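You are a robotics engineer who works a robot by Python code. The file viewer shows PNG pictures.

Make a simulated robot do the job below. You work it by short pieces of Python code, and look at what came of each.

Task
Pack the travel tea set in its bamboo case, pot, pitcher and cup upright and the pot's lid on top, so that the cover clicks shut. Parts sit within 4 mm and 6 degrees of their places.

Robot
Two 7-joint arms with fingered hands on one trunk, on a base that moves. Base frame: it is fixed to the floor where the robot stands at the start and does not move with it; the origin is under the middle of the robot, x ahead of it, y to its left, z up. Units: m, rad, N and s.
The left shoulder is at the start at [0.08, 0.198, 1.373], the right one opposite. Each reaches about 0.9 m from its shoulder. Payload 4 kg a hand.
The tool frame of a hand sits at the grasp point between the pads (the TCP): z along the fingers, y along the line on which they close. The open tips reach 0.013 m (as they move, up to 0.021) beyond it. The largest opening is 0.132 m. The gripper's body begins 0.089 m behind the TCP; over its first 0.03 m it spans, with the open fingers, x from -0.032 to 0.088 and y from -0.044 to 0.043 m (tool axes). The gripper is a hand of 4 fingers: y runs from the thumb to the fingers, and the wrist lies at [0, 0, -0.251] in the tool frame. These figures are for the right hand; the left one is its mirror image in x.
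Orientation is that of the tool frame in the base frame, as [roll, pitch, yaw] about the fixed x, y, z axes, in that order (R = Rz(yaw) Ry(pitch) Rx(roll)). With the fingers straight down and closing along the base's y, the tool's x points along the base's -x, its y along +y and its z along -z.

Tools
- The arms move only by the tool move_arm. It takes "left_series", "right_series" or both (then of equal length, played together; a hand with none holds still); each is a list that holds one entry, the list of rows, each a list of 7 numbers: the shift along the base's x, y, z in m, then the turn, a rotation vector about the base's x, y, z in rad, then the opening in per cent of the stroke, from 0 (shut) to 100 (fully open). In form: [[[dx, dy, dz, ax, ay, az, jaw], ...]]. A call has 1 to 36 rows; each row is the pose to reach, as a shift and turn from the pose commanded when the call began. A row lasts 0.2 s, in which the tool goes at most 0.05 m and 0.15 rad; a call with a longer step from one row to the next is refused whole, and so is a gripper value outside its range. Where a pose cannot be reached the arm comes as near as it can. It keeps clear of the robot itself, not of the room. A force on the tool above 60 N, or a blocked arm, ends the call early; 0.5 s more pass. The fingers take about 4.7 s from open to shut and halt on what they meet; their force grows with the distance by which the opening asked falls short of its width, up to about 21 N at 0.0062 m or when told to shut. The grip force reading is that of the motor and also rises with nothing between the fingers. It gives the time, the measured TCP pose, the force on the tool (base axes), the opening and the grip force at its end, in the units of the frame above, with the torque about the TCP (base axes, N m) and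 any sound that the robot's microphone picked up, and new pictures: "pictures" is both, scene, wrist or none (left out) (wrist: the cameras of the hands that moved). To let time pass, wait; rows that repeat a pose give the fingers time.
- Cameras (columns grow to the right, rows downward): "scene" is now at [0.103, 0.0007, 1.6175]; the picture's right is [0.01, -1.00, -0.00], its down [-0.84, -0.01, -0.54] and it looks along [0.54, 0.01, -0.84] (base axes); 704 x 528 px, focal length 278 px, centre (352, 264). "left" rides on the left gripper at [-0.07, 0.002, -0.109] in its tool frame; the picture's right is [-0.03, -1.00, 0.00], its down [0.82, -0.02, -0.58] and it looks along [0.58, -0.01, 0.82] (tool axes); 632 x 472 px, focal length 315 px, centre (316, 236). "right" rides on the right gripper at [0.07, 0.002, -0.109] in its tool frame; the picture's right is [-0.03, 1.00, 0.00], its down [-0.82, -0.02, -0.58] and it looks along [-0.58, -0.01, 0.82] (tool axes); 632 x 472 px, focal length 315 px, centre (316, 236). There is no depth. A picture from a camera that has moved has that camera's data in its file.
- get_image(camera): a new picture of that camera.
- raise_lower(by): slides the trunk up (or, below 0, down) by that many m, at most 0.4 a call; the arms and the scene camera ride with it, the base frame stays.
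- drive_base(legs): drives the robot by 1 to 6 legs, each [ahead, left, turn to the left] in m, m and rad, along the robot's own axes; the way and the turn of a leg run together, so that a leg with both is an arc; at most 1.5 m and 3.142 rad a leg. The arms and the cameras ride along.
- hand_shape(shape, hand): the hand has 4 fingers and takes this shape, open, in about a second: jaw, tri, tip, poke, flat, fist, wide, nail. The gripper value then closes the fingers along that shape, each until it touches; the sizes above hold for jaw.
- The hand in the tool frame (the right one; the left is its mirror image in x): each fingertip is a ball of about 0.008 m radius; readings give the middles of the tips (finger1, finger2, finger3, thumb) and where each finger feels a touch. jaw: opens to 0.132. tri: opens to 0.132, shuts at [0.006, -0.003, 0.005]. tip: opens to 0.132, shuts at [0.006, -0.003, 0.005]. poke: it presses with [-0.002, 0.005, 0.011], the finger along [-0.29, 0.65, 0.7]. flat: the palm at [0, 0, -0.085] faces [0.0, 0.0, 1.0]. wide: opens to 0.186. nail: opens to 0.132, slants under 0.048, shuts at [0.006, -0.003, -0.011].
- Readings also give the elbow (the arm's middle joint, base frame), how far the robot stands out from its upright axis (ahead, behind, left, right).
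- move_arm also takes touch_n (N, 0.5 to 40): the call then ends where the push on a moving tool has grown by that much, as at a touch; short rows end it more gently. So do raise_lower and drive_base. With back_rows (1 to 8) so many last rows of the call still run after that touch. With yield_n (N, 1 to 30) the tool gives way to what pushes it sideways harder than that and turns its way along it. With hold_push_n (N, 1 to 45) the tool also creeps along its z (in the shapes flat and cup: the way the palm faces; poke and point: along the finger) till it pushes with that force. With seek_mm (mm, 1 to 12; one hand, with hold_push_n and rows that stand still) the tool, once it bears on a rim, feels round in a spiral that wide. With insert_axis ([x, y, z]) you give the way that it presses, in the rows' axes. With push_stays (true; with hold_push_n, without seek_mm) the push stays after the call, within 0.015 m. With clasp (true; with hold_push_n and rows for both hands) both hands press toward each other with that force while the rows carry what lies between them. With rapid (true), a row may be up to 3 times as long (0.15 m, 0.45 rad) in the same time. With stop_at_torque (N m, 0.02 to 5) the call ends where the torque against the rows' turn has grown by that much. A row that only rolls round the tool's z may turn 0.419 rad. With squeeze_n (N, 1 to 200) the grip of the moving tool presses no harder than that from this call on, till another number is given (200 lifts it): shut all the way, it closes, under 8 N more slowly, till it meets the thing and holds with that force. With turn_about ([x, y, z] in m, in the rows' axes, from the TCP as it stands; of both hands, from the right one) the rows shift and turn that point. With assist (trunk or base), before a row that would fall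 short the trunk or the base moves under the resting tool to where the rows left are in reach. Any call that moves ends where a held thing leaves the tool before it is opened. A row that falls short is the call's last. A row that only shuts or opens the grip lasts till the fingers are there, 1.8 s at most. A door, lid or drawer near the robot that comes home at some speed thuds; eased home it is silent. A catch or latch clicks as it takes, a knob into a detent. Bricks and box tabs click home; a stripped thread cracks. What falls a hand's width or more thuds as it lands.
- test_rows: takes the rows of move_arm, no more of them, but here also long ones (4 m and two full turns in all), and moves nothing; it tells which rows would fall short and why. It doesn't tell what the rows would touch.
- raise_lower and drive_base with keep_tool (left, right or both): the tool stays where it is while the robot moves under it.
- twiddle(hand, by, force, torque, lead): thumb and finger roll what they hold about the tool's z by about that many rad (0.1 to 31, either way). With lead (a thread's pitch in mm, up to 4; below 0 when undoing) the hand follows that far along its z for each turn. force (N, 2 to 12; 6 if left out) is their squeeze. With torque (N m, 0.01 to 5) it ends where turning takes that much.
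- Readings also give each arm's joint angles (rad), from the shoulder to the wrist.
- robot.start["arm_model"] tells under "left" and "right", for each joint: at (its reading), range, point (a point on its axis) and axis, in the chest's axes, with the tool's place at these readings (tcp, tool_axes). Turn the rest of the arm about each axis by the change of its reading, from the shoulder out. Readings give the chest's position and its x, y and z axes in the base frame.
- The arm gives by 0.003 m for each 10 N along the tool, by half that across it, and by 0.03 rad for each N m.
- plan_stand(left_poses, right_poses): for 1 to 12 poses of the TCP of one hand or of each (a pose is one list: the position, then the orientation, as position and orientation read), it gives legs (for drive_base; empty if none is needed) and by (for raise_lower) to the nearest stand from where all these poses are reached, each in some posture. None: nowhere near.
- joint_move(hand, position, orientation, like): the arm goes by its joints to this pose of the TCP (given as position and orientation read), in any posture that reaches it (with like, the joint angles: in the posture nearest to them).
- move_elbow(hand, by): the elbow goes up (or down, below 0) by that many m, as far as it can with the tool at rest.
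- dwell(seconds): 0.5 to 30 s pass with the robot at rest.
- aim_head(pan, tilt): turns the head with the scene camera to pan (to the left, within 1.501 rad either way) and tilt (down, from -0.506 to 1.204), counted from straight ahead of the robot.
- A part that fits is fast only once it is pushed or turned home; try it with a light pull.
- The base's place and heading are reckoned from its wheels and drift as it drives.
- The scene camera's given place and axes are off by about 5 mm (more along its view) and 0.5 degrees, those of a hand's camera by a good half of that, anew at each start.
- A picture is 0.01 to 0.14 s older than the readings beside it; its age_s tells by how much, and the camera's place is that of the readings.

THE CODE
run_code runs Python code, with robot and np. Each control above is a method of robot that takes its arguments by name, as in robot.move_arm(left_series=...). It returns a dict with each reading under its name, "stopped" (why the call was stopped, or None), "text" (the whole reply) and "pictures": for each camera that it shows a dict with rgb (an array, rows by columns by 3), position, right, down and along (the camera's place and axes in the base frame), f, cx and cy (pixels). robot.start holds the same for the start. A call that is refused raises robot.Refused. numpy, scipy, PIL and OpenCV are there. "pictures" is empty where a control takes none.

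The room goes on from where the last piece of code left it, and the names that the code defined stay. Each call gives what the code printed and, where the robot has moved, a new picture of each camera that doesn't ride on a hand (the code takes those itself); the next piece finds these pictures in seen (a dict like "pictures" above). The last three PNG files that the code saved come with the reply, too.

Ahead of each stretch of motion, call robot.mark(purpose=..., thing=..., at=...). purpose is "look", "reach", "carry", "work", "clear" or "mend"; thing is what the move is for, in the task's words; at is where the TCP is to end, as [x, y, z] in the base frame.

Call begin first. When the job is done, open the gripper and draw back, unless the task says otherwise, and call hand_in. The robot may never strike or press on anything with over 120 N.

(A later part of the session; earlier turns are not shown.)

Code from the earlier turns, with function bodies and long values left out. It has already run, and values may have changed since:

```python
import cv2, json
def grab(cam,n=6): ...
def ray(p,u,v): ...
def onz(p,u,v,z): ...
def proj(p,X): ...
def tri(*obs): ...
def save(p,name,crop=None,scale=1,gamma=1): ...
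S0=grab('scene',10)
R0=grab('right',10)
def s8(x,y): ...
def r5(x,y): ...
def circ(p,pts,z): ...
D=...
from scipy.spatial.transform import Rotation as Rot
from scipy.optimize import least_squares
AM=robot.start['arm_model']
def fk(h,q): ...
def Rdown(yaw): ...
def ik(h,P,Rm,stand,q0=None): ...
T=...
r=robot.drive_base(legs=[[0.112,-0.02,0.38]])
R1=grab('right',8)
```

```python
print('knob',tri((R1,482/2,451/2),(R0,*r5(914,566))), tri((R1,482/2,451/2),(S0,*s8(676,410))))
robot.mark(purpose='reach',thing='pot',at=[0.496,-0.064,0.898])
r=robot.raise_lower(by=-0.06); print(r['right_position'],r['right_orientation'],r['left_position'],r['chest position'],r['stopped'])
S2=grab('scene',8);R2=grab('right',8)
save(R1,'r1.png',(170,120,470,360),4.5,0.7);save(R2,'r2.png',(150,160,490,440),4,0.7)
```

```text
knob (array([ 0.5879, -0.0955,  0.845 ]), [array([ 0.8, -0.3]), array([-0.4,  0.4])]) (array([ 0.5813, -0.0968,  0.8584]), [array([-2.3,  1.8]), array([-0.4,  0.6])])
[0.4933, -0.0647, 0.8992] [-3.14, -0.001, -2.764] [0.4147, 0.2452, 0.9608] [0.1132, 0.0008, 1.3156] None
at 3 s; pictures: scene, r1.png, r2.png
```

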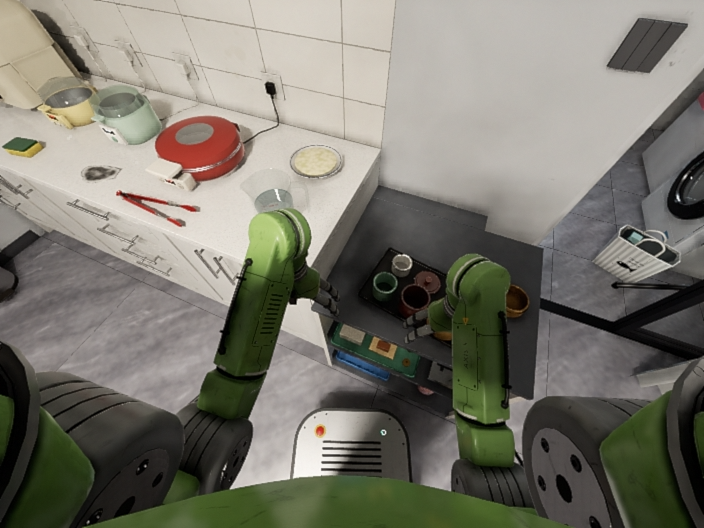

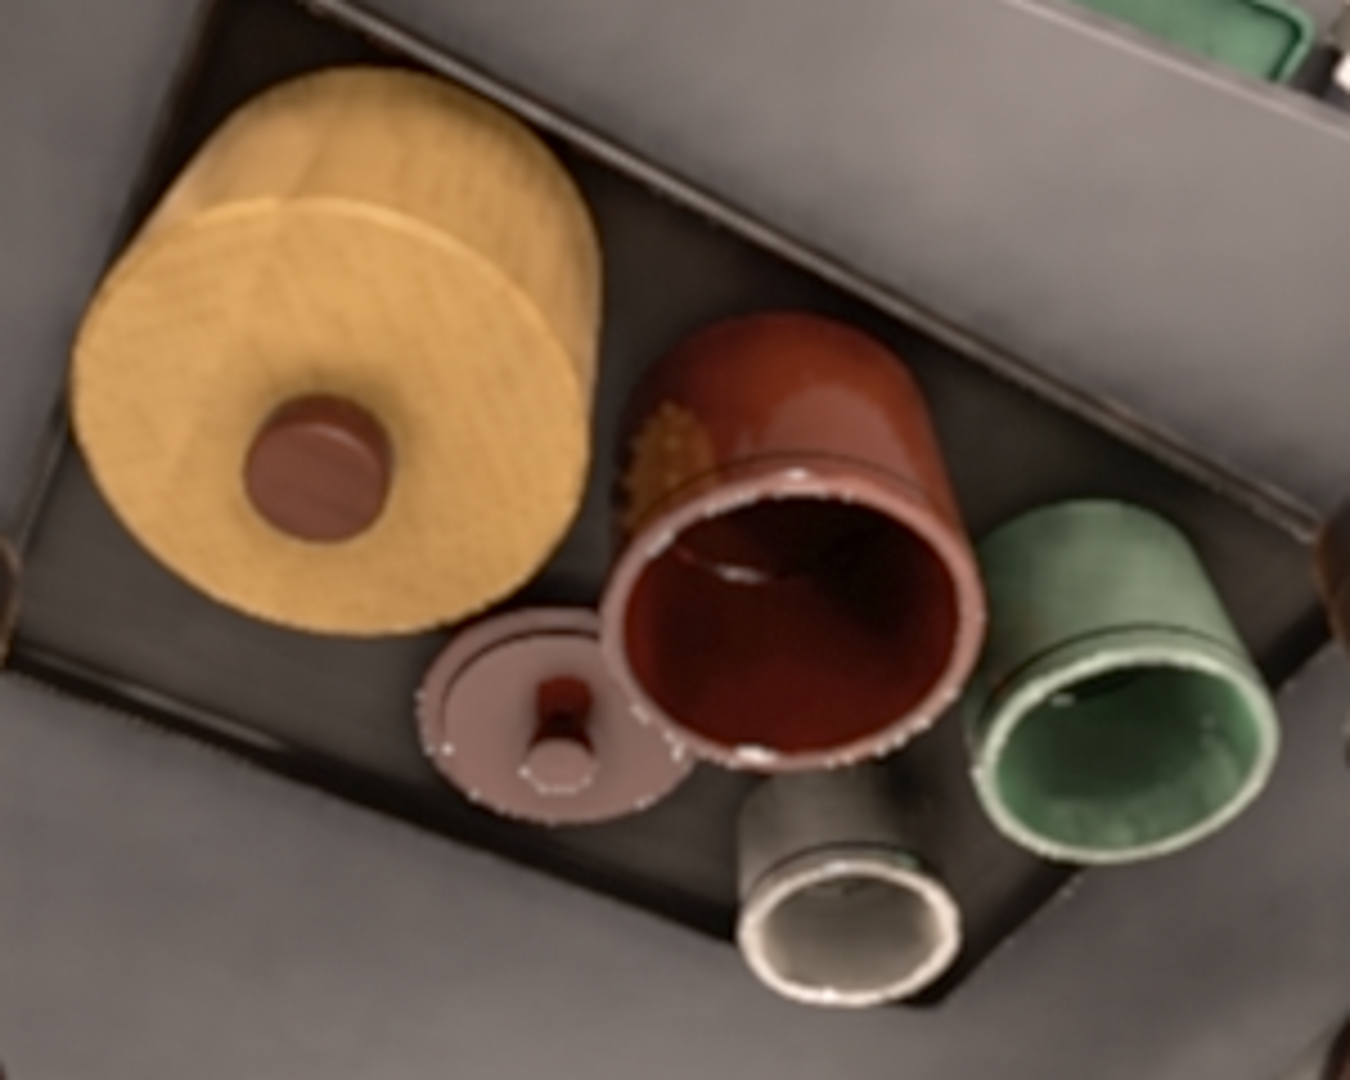

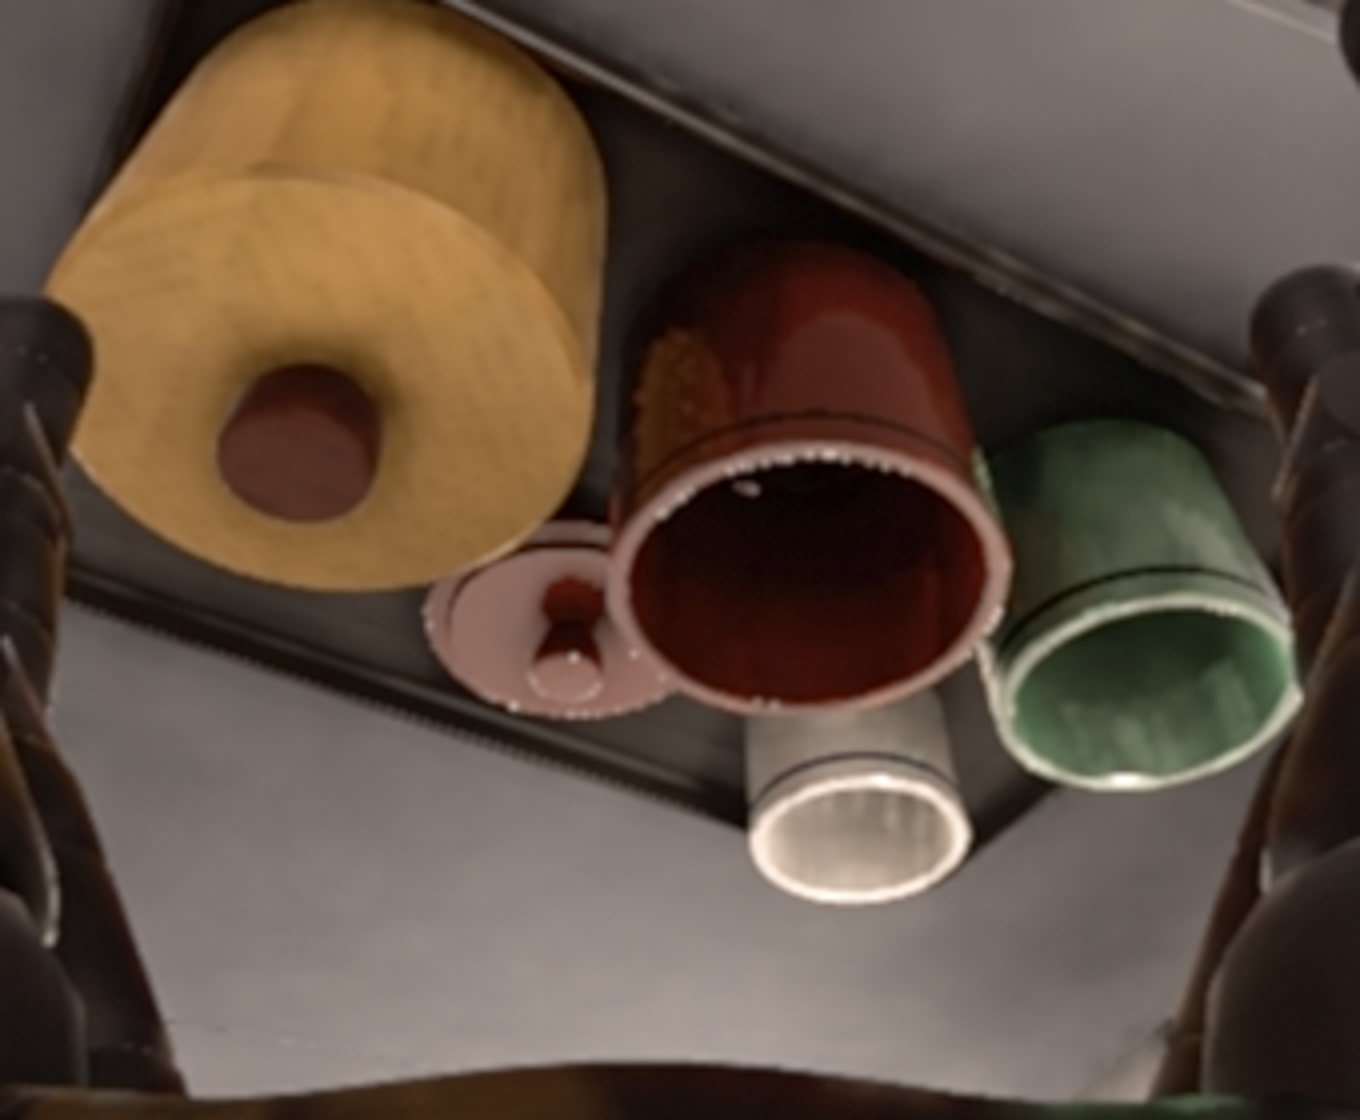

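```python
def cv(x0,y0,s): return lambda pts:[(x0+x/s,y0+y/s) for x,y in pts]
c1=cv(170,120,4.5); c2=cv(150,160,4); c0=cv(230,240,5)
TH=np.linspace(0,2*np.pi,721)
def ring(x,y,z,d): return np.c_[x+d/2*np.cos(TH),y+d/2*np.sin(TH),np.full(len(TH),z)]
def dist(p,pts,c):
    U=proj(p,ring(*c)); out=[]
    for q in pts:
        i=np.argmin(((U[:-1]-q)**2).sum(1)); t=U[i+1]-U[i]; t/=np.linalg.norm(t); out.append(t[0]*(q[1]-U[i][1])-t[1]*(q[0]-U[i][0]))
    return out
def fitc(obs,c0_,fix={}):
    idx=[i for i in range(4) if i not in fix]
    def full(x):
        c=np.array(c0_,float); c[idx]=x
        for k,v in fix.items(): c[k]=v
        return c
    s=least_squares(lambda x:np.concatenate([dist(p,pts,full(x)) for p,pts in obs]),np.array(c0_,float)[idx],diff_step=None,x_scale=0.01)
    return full(s.x).round(4),round(float(np.sqrt(np.mean(s.fun**2))),2)
OB={}
OB['pot']=[(R1,c1([(600,625),(987,615),(795,470),(790,773),(660,525),(930,725),(660,735),(930,522)])),(R2,c2([(607,585),(1012,565),(815,440),(800,717),(660,505),(950,668),(670,682),(950,482)]))]
OB['pit']=[(R1,c1([(974,765),(1279,735),(1140,645),(1110,864),(1030,680),(1230,820)])),(R2,c2([(994,710),(1170,592),(1125,790),(1050,628),(1250,752),(1290,630)]))]
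OB['cup']=[(R1,c1([(739,932),(962,930),(850,858),(850,1006)])),(R2,c2([(749,838),(972,835),(865,771),(857,905)]))]
OB['cov']=[(R1,c1([(72,385),(590,445),(290,198),(360,635),(150,560),(520,578),(480,255)])),(R2,c2([(594,410),(270,174),(350,590),(150,530),(520,540),(480,235)])),(R0,c0([(690,530),(1113,490),(930,384),(870,638)]))]
OB['covknob']=[(R1,c1([(244,475),(387,488),(320,544),(310,422)])),(R2,c2([(217,452),(377,462),(303,522),(290,393)])),(R0,c0([(858,570),(971,565),(912,608)]))]
OB['lid']=[(R1,c1([(418,715),(560,825),(470,795),(660,795),(560,611),(470,635)])),(R2,c2([(423,620),(580,717),(480,690),(660,700),(570,524)]))]
OB['lidknob']=[(R1,c1([(523,765),(595,765),(559,736),(558,794)])),(R2,c2([(530,675),(603,675),(567,648),(566,702)]))]
G={'pot':[.62,0,.82,.085],'pit':[.63,.1,.81,.07],'cup':[.73,.08,.8,.06],'cov':[.59,-.1,.83,.1],'covknob':[.59,-.1,.845,.025],'lid':[.71,-.02,.76,.08],'lidknob':[.71,-.02,.78,.02]}
for k in OB: print(k,fitc(OB[k],G[k]))
```

```text
pot (array([0.6105, 0.011 , 0.8224, 0.0847]), 0.89)
pit (array([0.6277, 0.11  , 0.8106, 0.0752]), 0.38)
cup (array([0.7304, 0.0839, 0.7944, 0.0662]), 0.46)
cov (array([ 0.5886, -0.0962,  0.8313,  0.0983]), 0.99)
covknob (array([ 0.5884, -0.0966,  0.8464,  0.0275]), 1.26)
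lid (array([ 0.7139, -0.0132,  0.7563,  0.0851]), 0.48)
lidknob (array([ 0.7113, -0.0138,  0.7761,  0.0214]), 0.57)
at 3 s; pictures: none, as the robot has not moved
```

```python
from scipy.interpolate import PchipInterpolator
last=r
def show(r):
    print('t',r['clock'],'pos',r['right_position'],'ori',r['right_orientation'],'F',r['right_ft_force'],'M',r['right_moment'],'w',r['right_width'],'g',r['right_grasp_force'],'stop',r['stopped'])
    for l in r['text'].split('\n'):
        if not l.startswith(('left_','clock','right_position','right_orientation','right_ft_force:','right_moment','right_width','right_grasp','right_shape','right_elbow','trunk','robot x','stands','chest axes','head pan','at ')): print('  ',l)
def path(way,yaw=None,jaw=None,jaw0=None,v=0.035,w=0.11,n=None,rot_span=(0,1),jaw_span=(0,1),Rt=None):
    p0=np.array(last['right_position']); R0_=Rot.from_euler('xyz',last['right_orientation'])
    W=np.vstack([p0]+[np.array(x,float) for x in way]); s=np.r_[0,np.cumsum(np.linalg.norm(np.diff(W,axis=0),axis=1)+1e-6)]
    if Rt is None and yaw is not None: Rt=Rdown(yaw)
    rv=np.zeros(3) if Rt is None else (Rot.from_matrix(Rt)*R0_.inv()).as_rotvec()
    f=PchipInterpolator(s/s[-1],W)
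    if n is None: n=int(max(3,np.ceil(1.5*s[-1]/v),np.ceil(1.5*np.linalg.norm(rv)/w/(rot_span[1]-rot_span[0]))))
    if jaw0 is None: jaw0=jaw
    rows=[]
    for i in range(1,n+1):
        t=i/n; u=3*t*t-2*t**3
        a=np.clip((u-rot_span[0])/(rot_span[1]-rot_span[0]),0,1); b=np.clip((t-jaw_span[0])/(jaw_span[1]-jaw_span[0]),0,1)
        rows.append([float(x) for x in np.r_[f(u)-p0,rv*a,jaw0+(jaw-jaw0)*b]])
    return rows
def go(rows,**k):
    global last
    last=robot.move_arm(right_series=[rows],**k); show(last); return last
VIEWS={}
def snap(name,n=8):
    p=grab('right',n); p['tcp']=np.array(last['right_position']); p['rpy']=np.array(last['right_orientation']); p['tips']=np.array(last['right_fingertips']); VIEWS[name]=p; return p
YAW=-1.758
rows=path([[0.611,0.011,0.885]],yaw=YAW,jaw=82,jaw0=100,w=0.14)
print(len(rows),robot.test_rows(right_series=[rows])['text'])
robot.mark(purpose='reach',thing='pot',at=[0.611,0.011,0.885])
go(rows)
R3=snap('R3'); S3=grab('scene',8); save(R3,'r.png',None,2,0.7)
```

```text
11 every row is in reach
right fingertips at the last pose, as now bent (base frame): [[0.535, 0.007, 0.88], [0.542, 0.043, 0.88], [0.687, 0.015, 0.879], [0.681, -0.02, 0.879]]
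t 6.3 pos [0.612, 0.0116, 0.8838] ori [3.138, -0.004, -1.763] F [0.0, -0.1, 0.2] M [0.02, 0.0, 0.0] w 0.1068 g 0.0 stop None
   right_fingertips: [[0.0184, 0.0619, 0.005], [-0.0177, 0.0622, 0.0064], [-0.0176, -0.062, 0.0059], [0.0185, -0.0617, 0.0046]]
   right_joint angles: [-0.058, -0.342, 1.143, 1.112, 2.173, 2.477, -0.339]
   right joints allow a turn about the tool's z of: [3.665, -2.793]
   chest position: [0.1144, 0.0019, 1.3152]
at 6 s; pictures: scene, r.png
```

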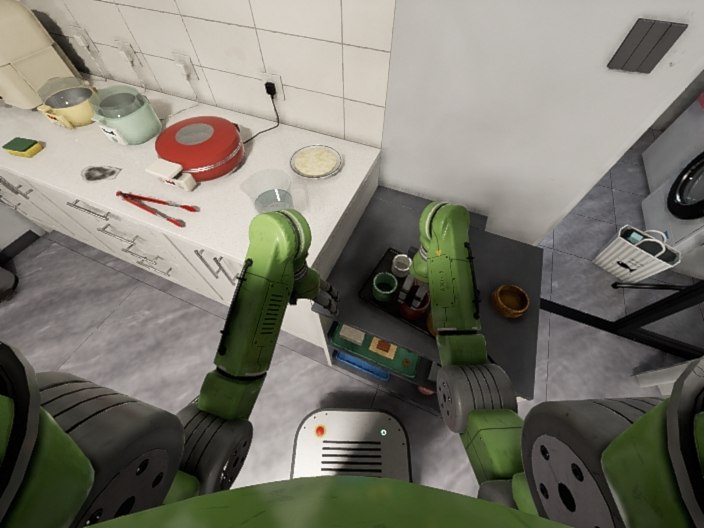

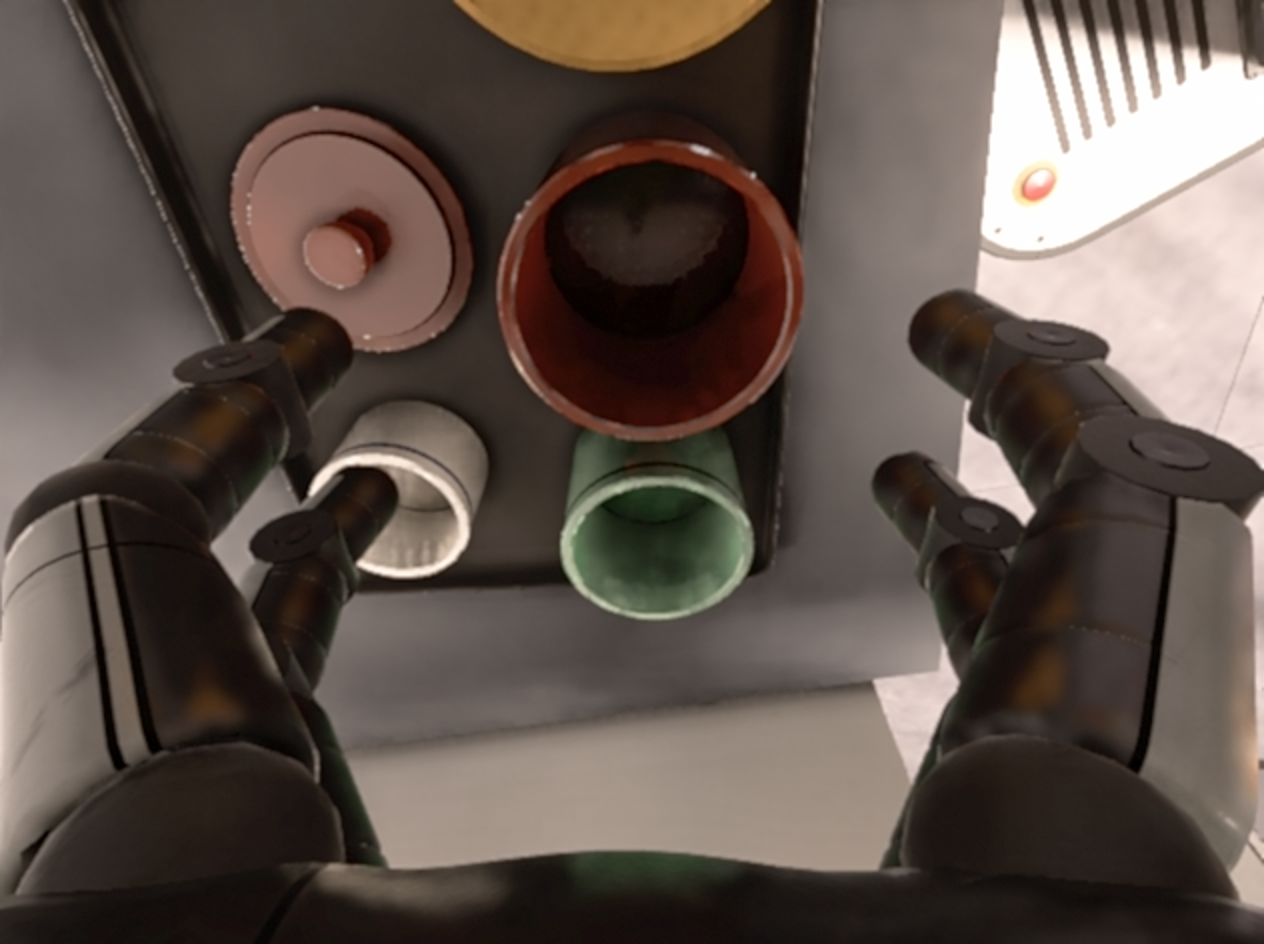

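```python
from scipy.ndimage import map_coordinates, gaussian_filter1d
c3=cv(0,0,2)
OB['pot'].append((R3,c3([(497,295),(804,280),(650,139),(652,441),(540,392),(762,390),(540,187),(760,180)])))
OB['pit'].append((R3,c3([(560,545),(754,542),(657,474),(657,620)])))
OB['cup'].append((R3,c3([(472,525),(400,579),(370,451),(440,470)])))
OB['cov'].append((R3,c3([(620,72),(455,0),(770,2),(530,52),(700,52)])))
OB['lid'].append((R3,c3([(230,200),(320,107),(473,262),(380,352),(430,160)])))
OB['lidknob'].append((R3,c3([(303,252),(366,260),(338,289),(330,225)])))
FIT={}
for k in OB: FIT[k]=fitc(OB[k],G[k]); print(k,FIT[k])
def edges(p,c,a0=0,a1=360,step=4,half=2.5,minmag=4):
    th=np.radians(np.arange(a0,a1,step)); out=[]
    for t in th:
        P=lambda t:np.array([c[0]+c[3]/2*np.cos(t),c[1]+c[3]/2*np.sin(t),c[2]])
        u=proj(p,P(t)); tt=proj(p,P(t+.01))-u; tt/=np.linalg.norm(tt); nn=np.array([-tt[1],tt[0]])
        s=np.arange(-half-1,half+1.01,0.1)
        pr=0
        for o in (-1,0,1):
            q=u+o*tt+s[:,None]*nn-0.5
            pr=pr+np.stack([map_coordinates(np.sqrt(p['rgb'][...,ch]*255),[q[:,1],q[:,0]],order=1,mode='nearest') for ch in range(3)],1)/3
        g=np.linalg.norm(gaussian_filter1d(pr,5,axis=0,order=1),axis=1)*10
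        i=np.argmax(g[10:-10])+10
        if g[i]>minmag and 10<i<len(s)-11: out.append(tuple(u+s[i]*nn))
    return out
def overlay(p,cs,name,crop,scale,pts=[],gamma=0.7):
    save(p,name,crop,scale,gamma); im=cv2.imread(name)
    for c in cs:
        U=(proj(p,ring(*c) if np.ndim(c)==1 else c)-crop[:2])*scale
        for u in U[::6]: cv2.circle(im,(int(u[0]),int(u[1])),1,(255,255,0),-1)
    for q in pts: cv2.circle(im,(int((q[0]-crop[0])*scale),int((q[1]-crop[1])*scale)),2,(0,255,255),-1)
    cv2.imwrite(name,im)
overlay(R3,[FIT[k][0] for k in FIT],'r.png',(100,20,420,320),4)
save(S3,'s.png',(480,270,545,335),14,0.7)
save(R0,'r0.png',(245,330,325,405),14,0.7)
```

```text
pot (array([0.6063, 0.0076, 0.8272, 0.0829]), 1.19)
pit (array([0.6239, 0.1064, 0.8146, 0.0738]), 0.49)
cup (array([0.7261, 0.0809, 0.7976, 0.0655]), 0.72)
cov (array([ 0.5921, -0.0967,  0.8273,  0.0997]), 1.23)
covknob (array([ 0.5884, -0.0966,  0.8464,  0.0275]), 1.26)
lid (array([ 0.707 , -0.0154,  0.763 ,  0.083 ]), 0.58)
lidknob (array([ 0.7081, -0.015 ,  0.7789,  0.021 ]), 0.56)
at 6 s; pictures: r.png, s.png, r0.png
```

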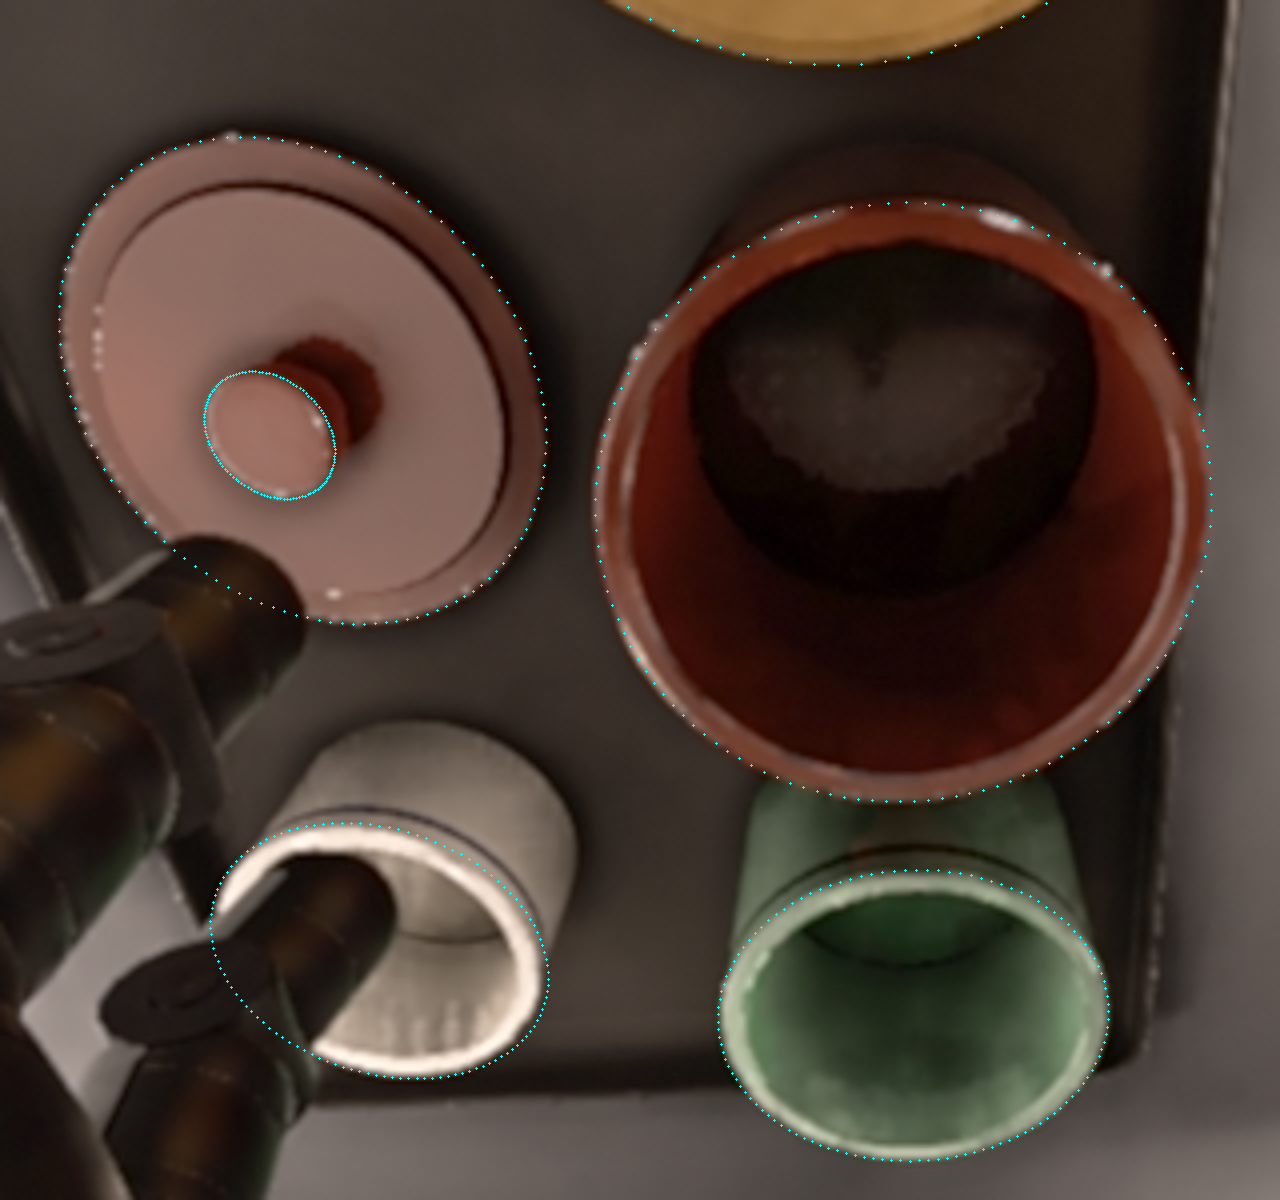

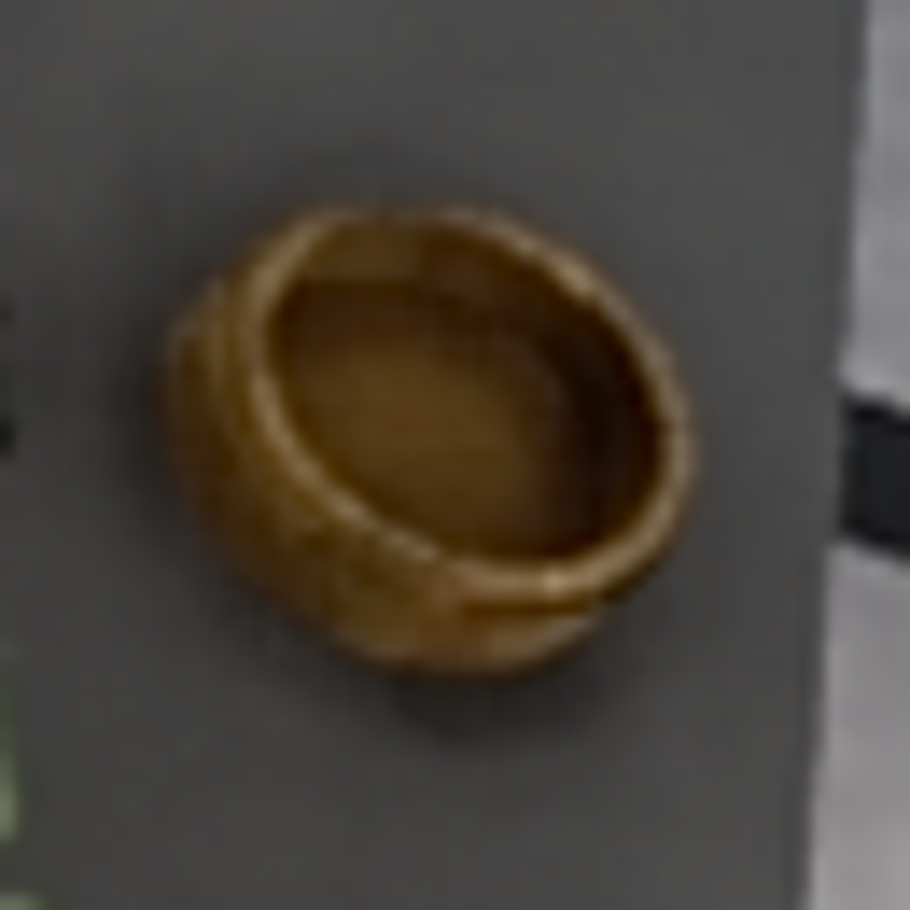

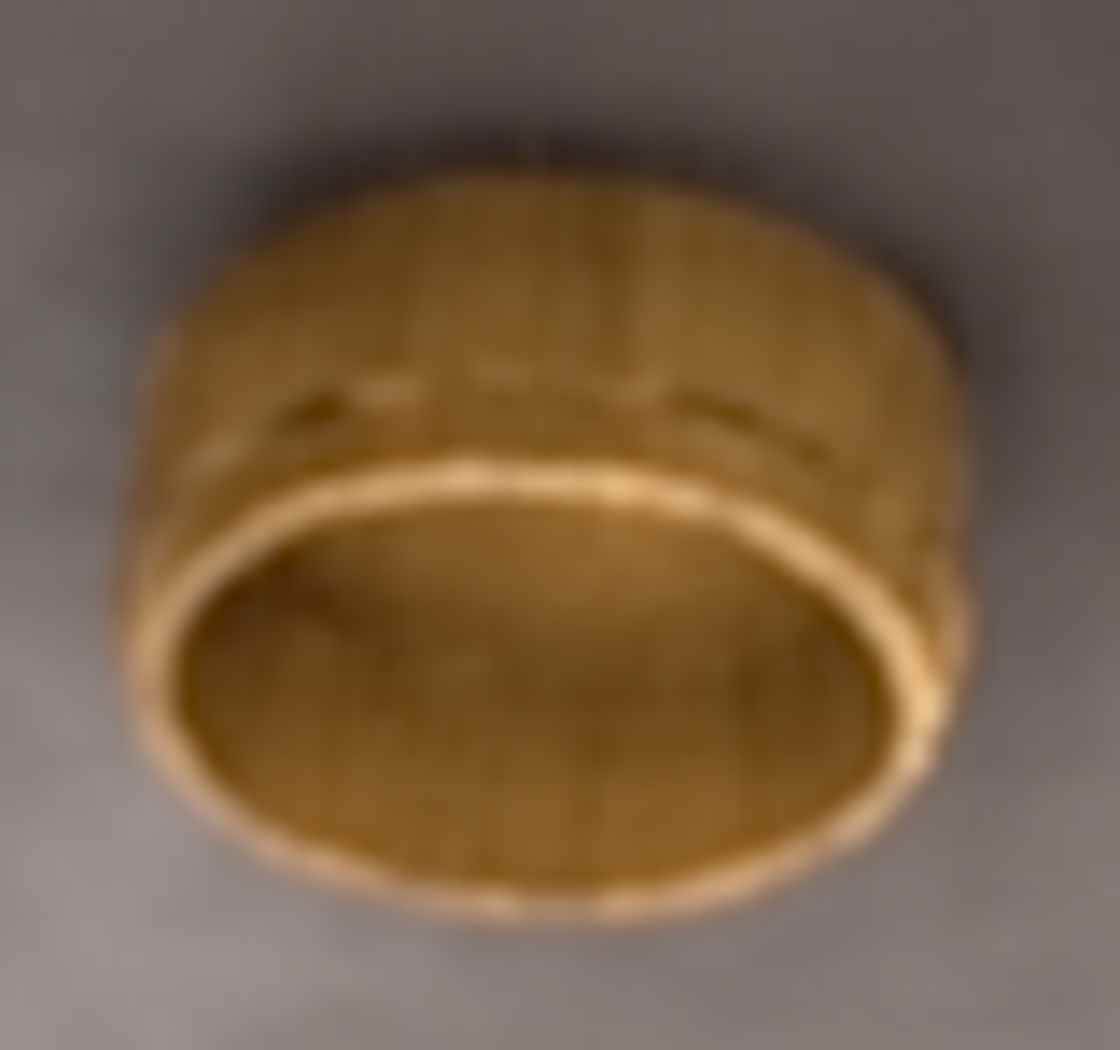

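```python
def Rof(p): return Rot.from_euler('xyz',p['rpy']).as_matrix()
def sphere_sil(p,C,r):
    d=C-p['position']; L=np.linalg.norm(d); d=d/L; a=np.cross(d,[1,0.3,0]); a/=np.linalg.norm(a); b=np.cross(d,a)
    return p['position']+d*(L-r*r/L)+r*np.sqrt(1-(r/L)**2)*(np.outer(np.cos(TH),a)+np.outer(np.sin(TH),b))
R2['tcp']=np.array([0.4933, -0.0647, 0.8992]);R2['rpy']=np.array([-3.14, -0.001, -2.764]);R2['tips']=np.array(robot.start['right_fingertips'])
for p,nm in ((R2,'a.png'),(R3,'b.png')):
    Rm=Rof(p); print(Rm.T@(p['position']-p['tcp']),Rm.T@p['along'],Rm.T@p['right'])
    overlay(p,[sphere_sil(p,p['tcp']+Rm@t,0.008)[::3] for t in p['tips']],nm,(80,130,560,290),3.5,gamma=0.6)
```

```text
[ 0.06887343  0.0008546  -0.10713268] [-0.57701809 -0.01304606  0.8166452 ] [-2.35496971e-02  9.99745429e-01 -6.15797459e-04]
[ 0.06858258  0.00088028 -0.10832407] [-0.57850354 -0.01415364  0.81554693] [-2.43573371e-02  9.99771560e-01  9.43686964e-05]
at 6 s; pictures: a.png, b.png
```

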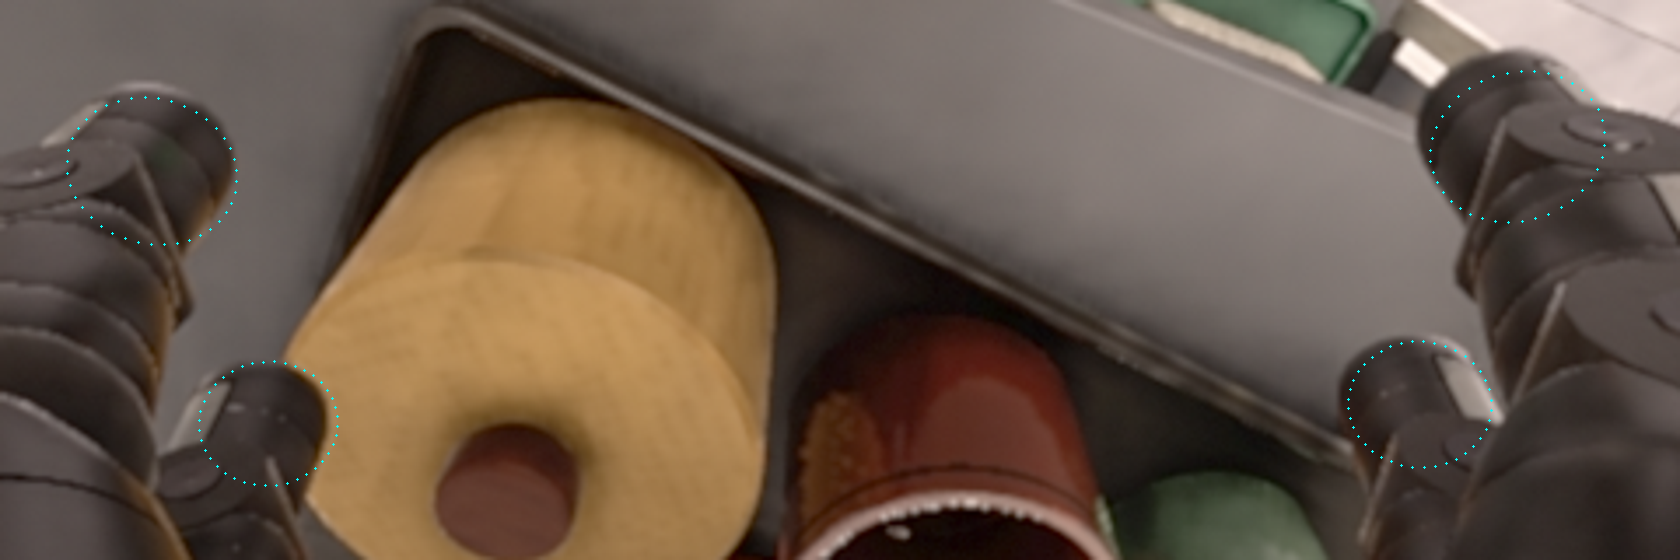

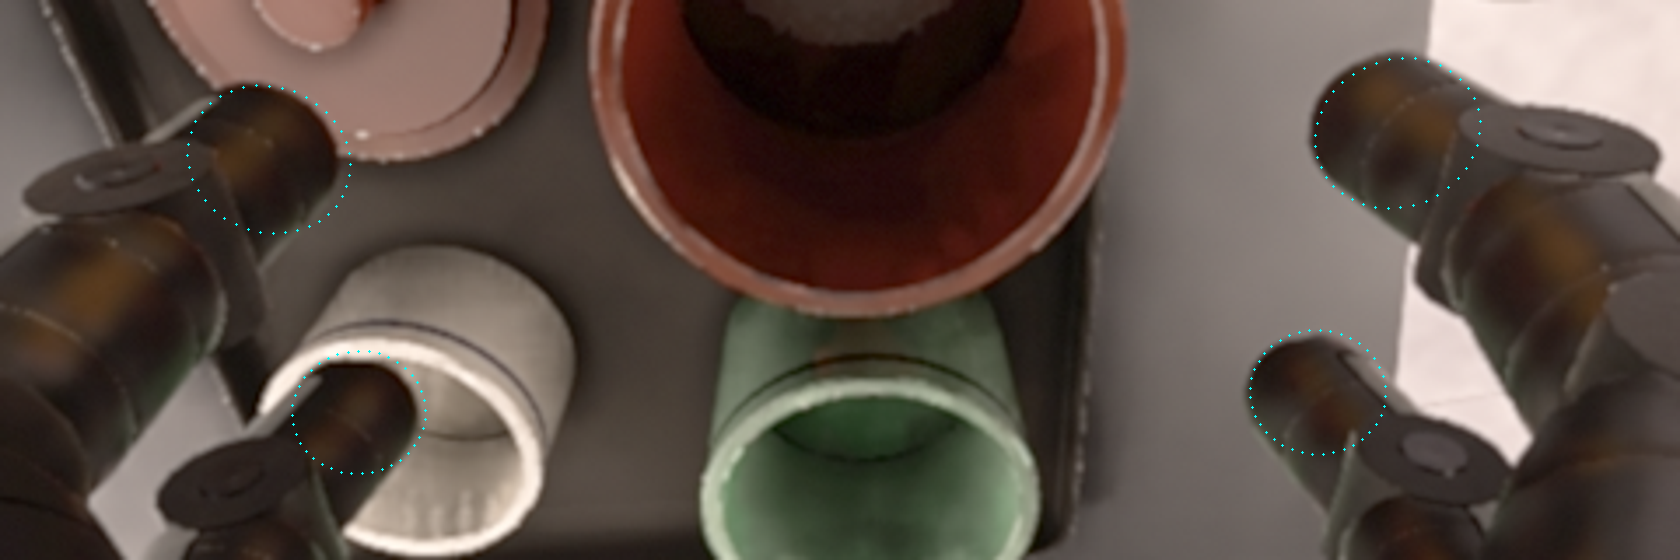

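```python
CAM={'R0':R0,'R1':R1,'R2':R2,'R3':R3,'S0':S0,'S3':S3,'S2':S2}
nm={id(v):k for k,v in CAM.items()}
c34=cv(100,20,4); cs3=cv(480,270,14); cr0=cv(245,330,14)
O={k:[(nm[id(p)],pts) for p,pts in v] for k,v in OB.items()}
O['covknob']=[('R1',c1([(244,475),(320,544),(265,520),(372,522),(310,422)])),('R2',c2([(217,452),(303,522),(240,498),(360,500)])),('R0',c0([(858,570),(971,565),(912,608)]))]
O['case']=[('R0',cr0([(128,690),(948,715),(530,455),(545,925),(270,520),(790,520),(260,860),(830,862)])),('S3',cs3([(238,340),(695,460),(410,200),(530,603),(600,280),(320,510)])),('S0',[s8(*q) for q in [(914,200),(1112,220),(1003,124),(1020,302)]])]
for k,kk in (('pot','pot'),('pit','pitcher'),('cup','cup'),('lid','lid'),('cov','cover')): O[k].append(('S0',[s8(*q) for q in D[kk][0]]))
ct=cv(80,130,3.5)
TIPOBS=[([0.018,-0.074,0.005],ct([(145,83),(233,165),(208,108)])),([-0.018,-0.074,0.005],ct([(272,361),(327,418),(312,379)])),([0.018,0.074,0.005],ct([(1510,50),(1417,130),(1445,75)])),([-0.018,0.074,0.005],ct([(1405,336),(1340,395),(1360,353)])),
 ([0.018,-0.062,0.005],ct([(257,82),(336,160),(312,105)])),([-0.018,-0.062,0.005],ct([(360,362),(416,413),(400,377)])),([0.018,0.062,0.005],ct([(1398,53),(1312,130),(1338,77)])),([-0.018,0.062,0.005],ct([(1312,338),(1246,393),(1266,354)]))]
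al=np.array([-0.5773,-0.0137,0.8164]);ri=np.array([-0.0245,0.9997,-0.0005]);ri-=al*(al@ri)/(al@al)
TOOLCAM=dict(position=np.array([0.0697,0.0017,-0.1087]),along=al,right=ri,down=np.cross(al,ri),f=315.1,cx=316.,cy=236.)
def adj(p,m,v=np.zeros(6),b=None):
    q=dict(p); M=np.c_[p['right'],p['down'],p['along']]
    pos=p['position']+M@m[:3]+v[:3]; M=Rot.from_rotvec(v[3:]).as_matrix()@M@Rot.from_rotvec(m[3:]).as_matrix()
    if b is not None:
        Rb=Rot.from_euler('z',b[2]).as_matrix(); pos=Rb@pos+[b[0],b[1],0]; M=Rb@M
    q.update(position=pos,right=M[:,0],down=M[:,1],along=M[:,2]); return q
def cdist(p,pts,c):
    pts=np.asarray(pts,float)
    def g(P):
        d=p['along']+np.outer((P[:,0]-p['cx'])/p['f'],p['right'])+np.outer((P[:,1]-p['cy'])/p['f'],p['down'])
        X=p['position']+d*((c[2]-p['position'][2])/d[:,2])[:,None]
        return np.hypot(X[:,0]-c[0],X[:,1]-c[1])-c[3]/2
    g0=g(pts); return g0/np.hypot(g(pts+[.1,0])-g0,g(pts+[0,.1])-g0)*.1
def bundle(O,C0,verbose=True):
    ks=list(O); vs=list(CAM)
    sig=np.r_[[.003]*3,[.005]*3,[.006]*3,[.009]*3,[.003,.003,.005],[.7],np.tile([.0005]*3+[.001]*3,len(vs))]
    def un(x):
        y=x[:len(sig)]*sig; cams={}
        for i,v in enumerate(vs): cams[v]=adj(CAM[v],y[:6] if v[0]=='R' else y[6:12],y[16+6*i:22+6*i],y[12:15] if v in('R0','S0') else None)
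        return y,cams,{k:np.array(C0[k])+x[len(sig)+4*i:len(sig)+4*i+4]*1e-3 for i,k in enumerate(ks)}
    def f(x):
        y,cams,C=un(x); res=[x[:len(sig)]]
        for k in ks:
            for v,pts in O[k]: res.append((cdist(cams[v],pts,C[k])-y[15])/0.5*min(1,np.sqrt(10/len(pts))))
        tc=adj(TOOLCAM,y[:6])
        for t,pts in TIPOBS:
            for u,v in pts:
                o,d=ray(tc,u,v); res.append([(np.linalg.norm(np.cross(np.array(t)-o,d))-0.008)/0.0007])
        return np.concatenate(res)
    s=least_squares(f,np.zeros(len(sig)+4*len(ks)),loss='soft_l1',f_scale=2)
    y,cams,C=un(s.x); sd=np.sqrt(np.diag(np.linalg.inv(s.jac.T@s.jac)))
    if verbose:
        print('mount',y[:6].round(4),'scene',y[6:12].round(4),'base',y[12:15].round(4),'bias',y[15].round(2),'rms',np.sqrt(np.mean(s.fun**2)).round(2))
        for i,k in enumerate(ks): print(k,C[k].round(4),sd[len(sig)+4*i:len(sig)+4*i+4].round(1),[(v,round(float(np.std(cdist(cams[v],pts,C[k]))),1)) for v,pts in O[k]])
    return y,cams,C
C0={k:FIT[k][0] for k in FIT}; C0['case']=[.745,-.268,.785,.095]
Y,CA,C=bundle(O,C0)
p=CA['R3']
for k,pts in (('pot',[(900,135),(800,165),(1010,170)]),('cup',[(430,720),(578,850),(530,760),(340,752)])):
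    print(k,'bottom',fitc([(p,c34(pts))],np.r_[C[k][:2],.755,C[k][3]],{0:C[k][0],1:C[k][1]}))
print('pot bottom R1',fitc([(CA['R1'],c1([(780,312),(680,343),(890,362)]))],np.r_[C['pot'][:2],.755,.08],{0:C['pot'][0],1:C['pot'][1],3:C['pot'][3]}))
print('pit bottom R1',fitc([(CA['R1'],c1([(1095,500),(1000,528),(1180,537)]))],np.r_[C['pit'][:2],.755,.08],{0:C['pit'][0],1:C['pit'][1],3:C['pit'][3]}))
print('cov bottom R1',fitc([(CA['R1'],c1([(365,68),(240,112),(520,125),(595,235)]))],np.r_[C['cov'][:2],.755,.1],{0:C['cov'][0],1:C['cov'][1],3:C['cov'][3]}))
print('case bottom R0',fitc([(CA['R0'],cr0([(530,165),(200,295),(330,210),(800,220),(940,340)]))],np.r_[C['case'][:2],.745,.1],{0:C['case'][0],1:C['case'][1]}))
print('case inner R0',fitc([(CA['R0'],cr0([(175,690),(895,715),(530,497),(545,890)]))],C['case'],{2:C['case'][2]}))
print('pot floor',fitc([(p,c34([(690,395),(1098,385),(895,597),(760,545),(1040,535)]))],np.r_[C['pot'][:2],.76,.075],{0:C['pot'][0],1:C['pot'][1]}))
print('pot inner',fitc([(p,c34([(632,500),(1172,490),(900,770),(905,243)]))],C['pot'],{2:C['pot'][2]}))
print('pit inner',fitc([(p,c34([(745,1015),(1083,1010),(912,890),(912,1143)]))],C['pit'],{2:C['pit'][2]}))
print('pit floor',fitc([(p,c34([(905,966),(810,932),(1000,930)]))],np.r_[C['pit'][:2],.76,.065],{0:C['pit'][0],1:C['pit'][1],3:.065}))
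```

```text
mount [-0.0001  0.0014  0.0017  0.0011  0.0009  0.0003] scene [-0.0013 -0.0006  0.0045 -0.0032 -0.0049 -0.002 ] base [-0.0015 -0.0015 -0.001 ] bias 0.48 rms 0.9
pot [0.6069 0.0085 0.8276 0.0817] [0.6 0.6 1.  0.5] [('R1', 0.8), ('R2', 1.0), ('R3', 0.6), ('S0', 0.2)]
pit [0.624  0.1058 0.8158 0.072 ] [0.8 1.  1.2 0.5] [('R1', 0.3), ('R2', 0.3), ('R3', 0.2), ('S0', 0.2)]
cup [0.725  0.0805 0.7993 0.0635] [1.5 1.2 1.7 0.7] [('R1', 0.1), ('R2', 0.4), ('R3', 0.7), ('S0', 0.3)]
cov [ 0.5933 -0.0954  0.8268  0.0995] [0.6 0.5 1.  0.5] [('R1', 0.7), ('R2', 0.7), ('R0', 0.5), ('R3', 0.2), ('S0', 0.2)]
covknob [ 0.5934 -0.0963  0.8429  0.0259] [1.1 0.5 1.4 0.5] [('R1', 0.3), ('R2', 0.3), ('R0', 0.3)]
lid [ 0.7069 -0.0143  0.7636  0.0817] [1.2 0.8 1.7 0.7] [('R1', 0.3), ('R2', 0.5), ('R3', 0.3), ('S0', 0.2)]
lidknob [ 0.7078 -0.014   0.78    0.0199] [1.2 0.8 1.8 0.4] [('R1', 0.3), ('R2', 0.4), ('R3', 0.3)]
case [ 0.7352 -0.2652  0.7883  0.0915] [5.3 1.6 3.7 1.4] [('R0', 0.3), ('S3', 0.1), ('S0', 0.7)]
pot bottom (array([0.6069, 0.0085, 0.7581, 0.0819]), 0.92)
cup bottom (array([0.725 , 0.0805, 0.7537, 0.0574]), 0.95)
pot bottom R1 (array([0.6069, 0.0085, 0.7565, 0.0817]), 0.59)
pit bottom R1 (array([0.624 , 0.1058, 0.7564, 0.072 ]), 0.28)
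cov bottom R1 (array([ 0.5933, -0.0954,  0.7513,  0.0995]), 0.28)
case bottom R0 (array([ 0.7352, -0.2652,  0.7515,  0.0951]), 0.17)
case inner R0 (array([ 0.7346, -0.2656,  0.7883,  0.0811]), 0.13)
pot floor (array([0.6069, 0.0085, 0.7626, 0.0719]), 0.71)
pot inner (array([0.6069, 0.0083, 0.8276, 0.0724]), 0.03)
pit inner (array([0.624 , 0.106 , 0.8158, 0.0633]), 0.03)
pit floor (array([0.624 , 0.1058, 0.7579, 0.065 ]), 0.64)
at 6 s; pictures: none, as the robot has not moved
```

```python
def tcp_from_cam(p,tc=TOOLCAM):
    M=np.c_[p['right'],p['down'],p['along']]; Mt=np.c_[tc['right'],tc['down'],tc['along']]
    Rm=M@np.linalg.inv(Mt); return p['position']-Rm@tc['position'],Rm
t3,Rm=tcp_from_cam(CA['R3'],adj(TOOLCAM,Y[:6])); print(t3,Rot.from_matrix(Rm).as_euler('xyz'))
tgt=np.r_[C['pot'][:2],0.812]; d=tgt-t3
robot.mark(purpose='reach',thing='pot',at=tgt.tolist())
p0=np.array(last['right_position'])
rows=path([p0+[d[0],d[1],d[2]*0.55],p0+d],jaw=70,jaw0=82,n=6)
go(rows)
R4=snap('R4'); overlay(adj(R4,Y[:6]),[C['pot']],'r.png',(0,0,632,472),2)
```

```text
[0.61333342 0.01258368 0.88362383] [ 3.13888243e+00 -2.94475583e-03 -1.76293879e+00]
t 7.8 pos [0.6055, 0.0073, 0.8134] ori [-3.141, -0.002, -1.755] F [0.2, -0.3, -0.1] M [0.0, -0.01, 0.0] w 0.0906 g 0.2 stop None
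   right_fingertips: [[0.0181, 0.0536, 0.0056], [-0.0184, 0.0538, 0.0048], [-0.0185, -0.0544, 0.0045], [0.0185, -0.0543, 0.0053]]
   right_joint angles: [-0.056, -0.305, 0.904, 1.176, 2.349, 2.222, -0.173]
   right joints allow a turn about the tool's z of: [3.316, -2.967]
   chest position: [0.1144, 0.0019, 1.3152]
at 8 s; pictures: scene, r.png
```

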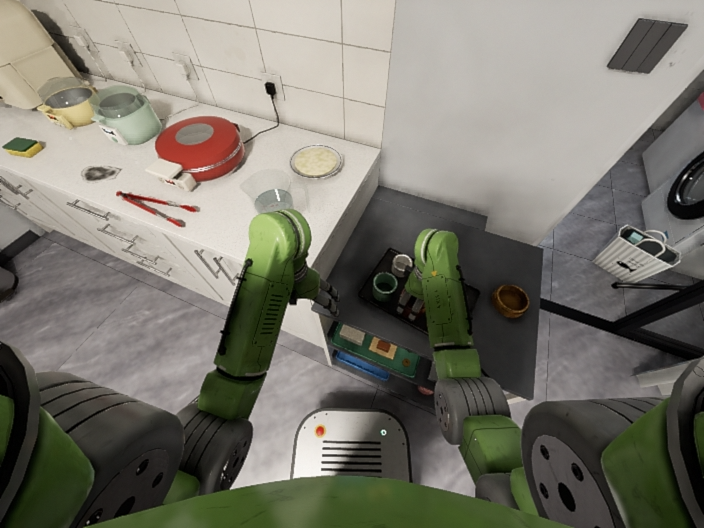

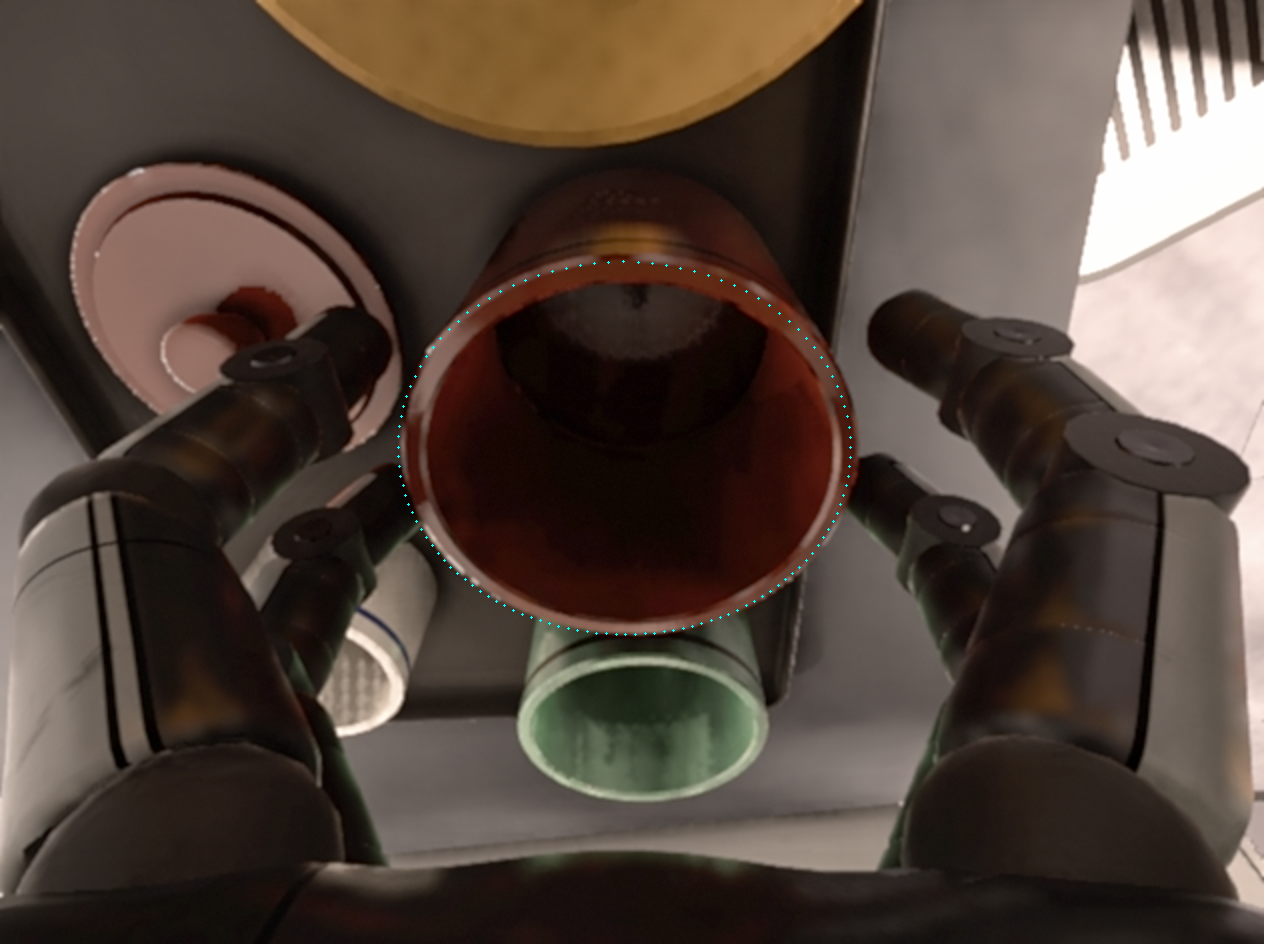

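```python
go([[0,0,0,0,0,0,0]],squeeze_n=10)
R5=snap('R5'); overlay(adj(R5,Y[:6]),[C['pot']],'r.png',(0,0,632,472),2)
CAM['R4']=R4
O['pot'].append(('R4',c3([(401,445),(859,440),(630,255),(632,635),(470,303),(790,297),(470,578),(795,575)])))
O['pit'].append(('R4',c3([(517,722),(768,720),(643,654),(643,802)])))
O['lid'].append(('R4',c3([(70,265),(180,163),(403,375),(310,215),(120,380)])))
Y,CA,C=bundle(O,C)
```

```text
t 9.7 pos [0.605, 0.0072, 0.8133] ori [-3.141, -0.002, -1.755] F [-0.8, -0.2, -0.3] M [0.01, 0.04, 0.0] w 0.0687 g 9.8 stop None
   right_mean force: [-0.05, 0.03, 0.05]
   right_fingertips: [[0.0178, 0.041, 0.0047], [-0.0177, 0.0416, 0.0045], [-0.0181, -0.0418, 0.0058], [0.0184, -0.0427, 0.0047]]
   right_touch: [[0.017, 0.0368, 0.0046], [-0.0163, 0.0371, 0.0044], [-0.0167, -0.0381, 0.0038], [0.0158, -0.0385, 0.005]]
   right_joint angles: [-0.056, -0.307, 0.906, 1.18, 2.349, 2.222, -0.173]
   right joints allow a turn about the tool's z of: [3.316, -2.967]
   chest position: [0.1145, 0.0019, 1.3152]
mount [-0.0002  0.0017  0.0018  0.0033  0.0008  0.001 ] scene [-0.0007 -0.0006  0.0065 -0.0041 -0.0048 -0.0019] base [-0.0008 -0.0013 -0.0008] bias 0.43 rms 1.07
pot [0.6063 0.0079 0.828  0.0816] [0.5 0.5 0.8 0.5] [('R1', 0.8), ('R2', 1.0), ('R3', 0.6), ('S0', 0.3), ('R4', 1.4)]
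pit [0.6234 0.1049 0.8162 0.0716] [0.6 0.8 0.9 0.4] [('R1', 0.3), ('R2', 0.3), ('R3', 0.1), ('S0', 0.2), ('R4', 0.2)]
cup [0.7241 0.0798 0.7994 0.0634] [1.3 1.1 1.5 0.7] [('R1', 0.1), ('R2', 0.4), ('R3', 0.7), ('S0', 0.3)]
cov [ 0.5927 -0.0956  0.8272  0.0993] [0.5 0.5 0.9 0.5] [('R1', 0.7), ('R2', 0.7), ('R0', 0.6), ('R3', 0.2), ('S0', 0.2)]
covknob [ 0.5929 -0.0965  0.8431  0.0259] [1.1 0.5 1.3 0.5] [('R1', 0.3), ('R2', 0.3), ('R0', 0.4)]
lid [ 0.7061 -0.0148  0.7636  0.0817] [1.  0.7 1.4 0.7] [('R1', 0.3), ('R2', 0.5), ('R3', 0.3), ('S0', 0.2), ('R4', 1.0)]
lidknob [ 0.7071 -0.0145  0.78    0.02  ] [1.1 0.7 1.5 0.4] [('R1', 0.3), ('R2', 0.4), ('R3', 0.3)]
case [ 0.7346 -0.265   0.788   0.0914] [5.3 1.6 3.6 1.4] [('R0', 0.3), ('S3', 0.1), ('S0', 0.7)]
at 10 s; pictures: scene, r.png
```

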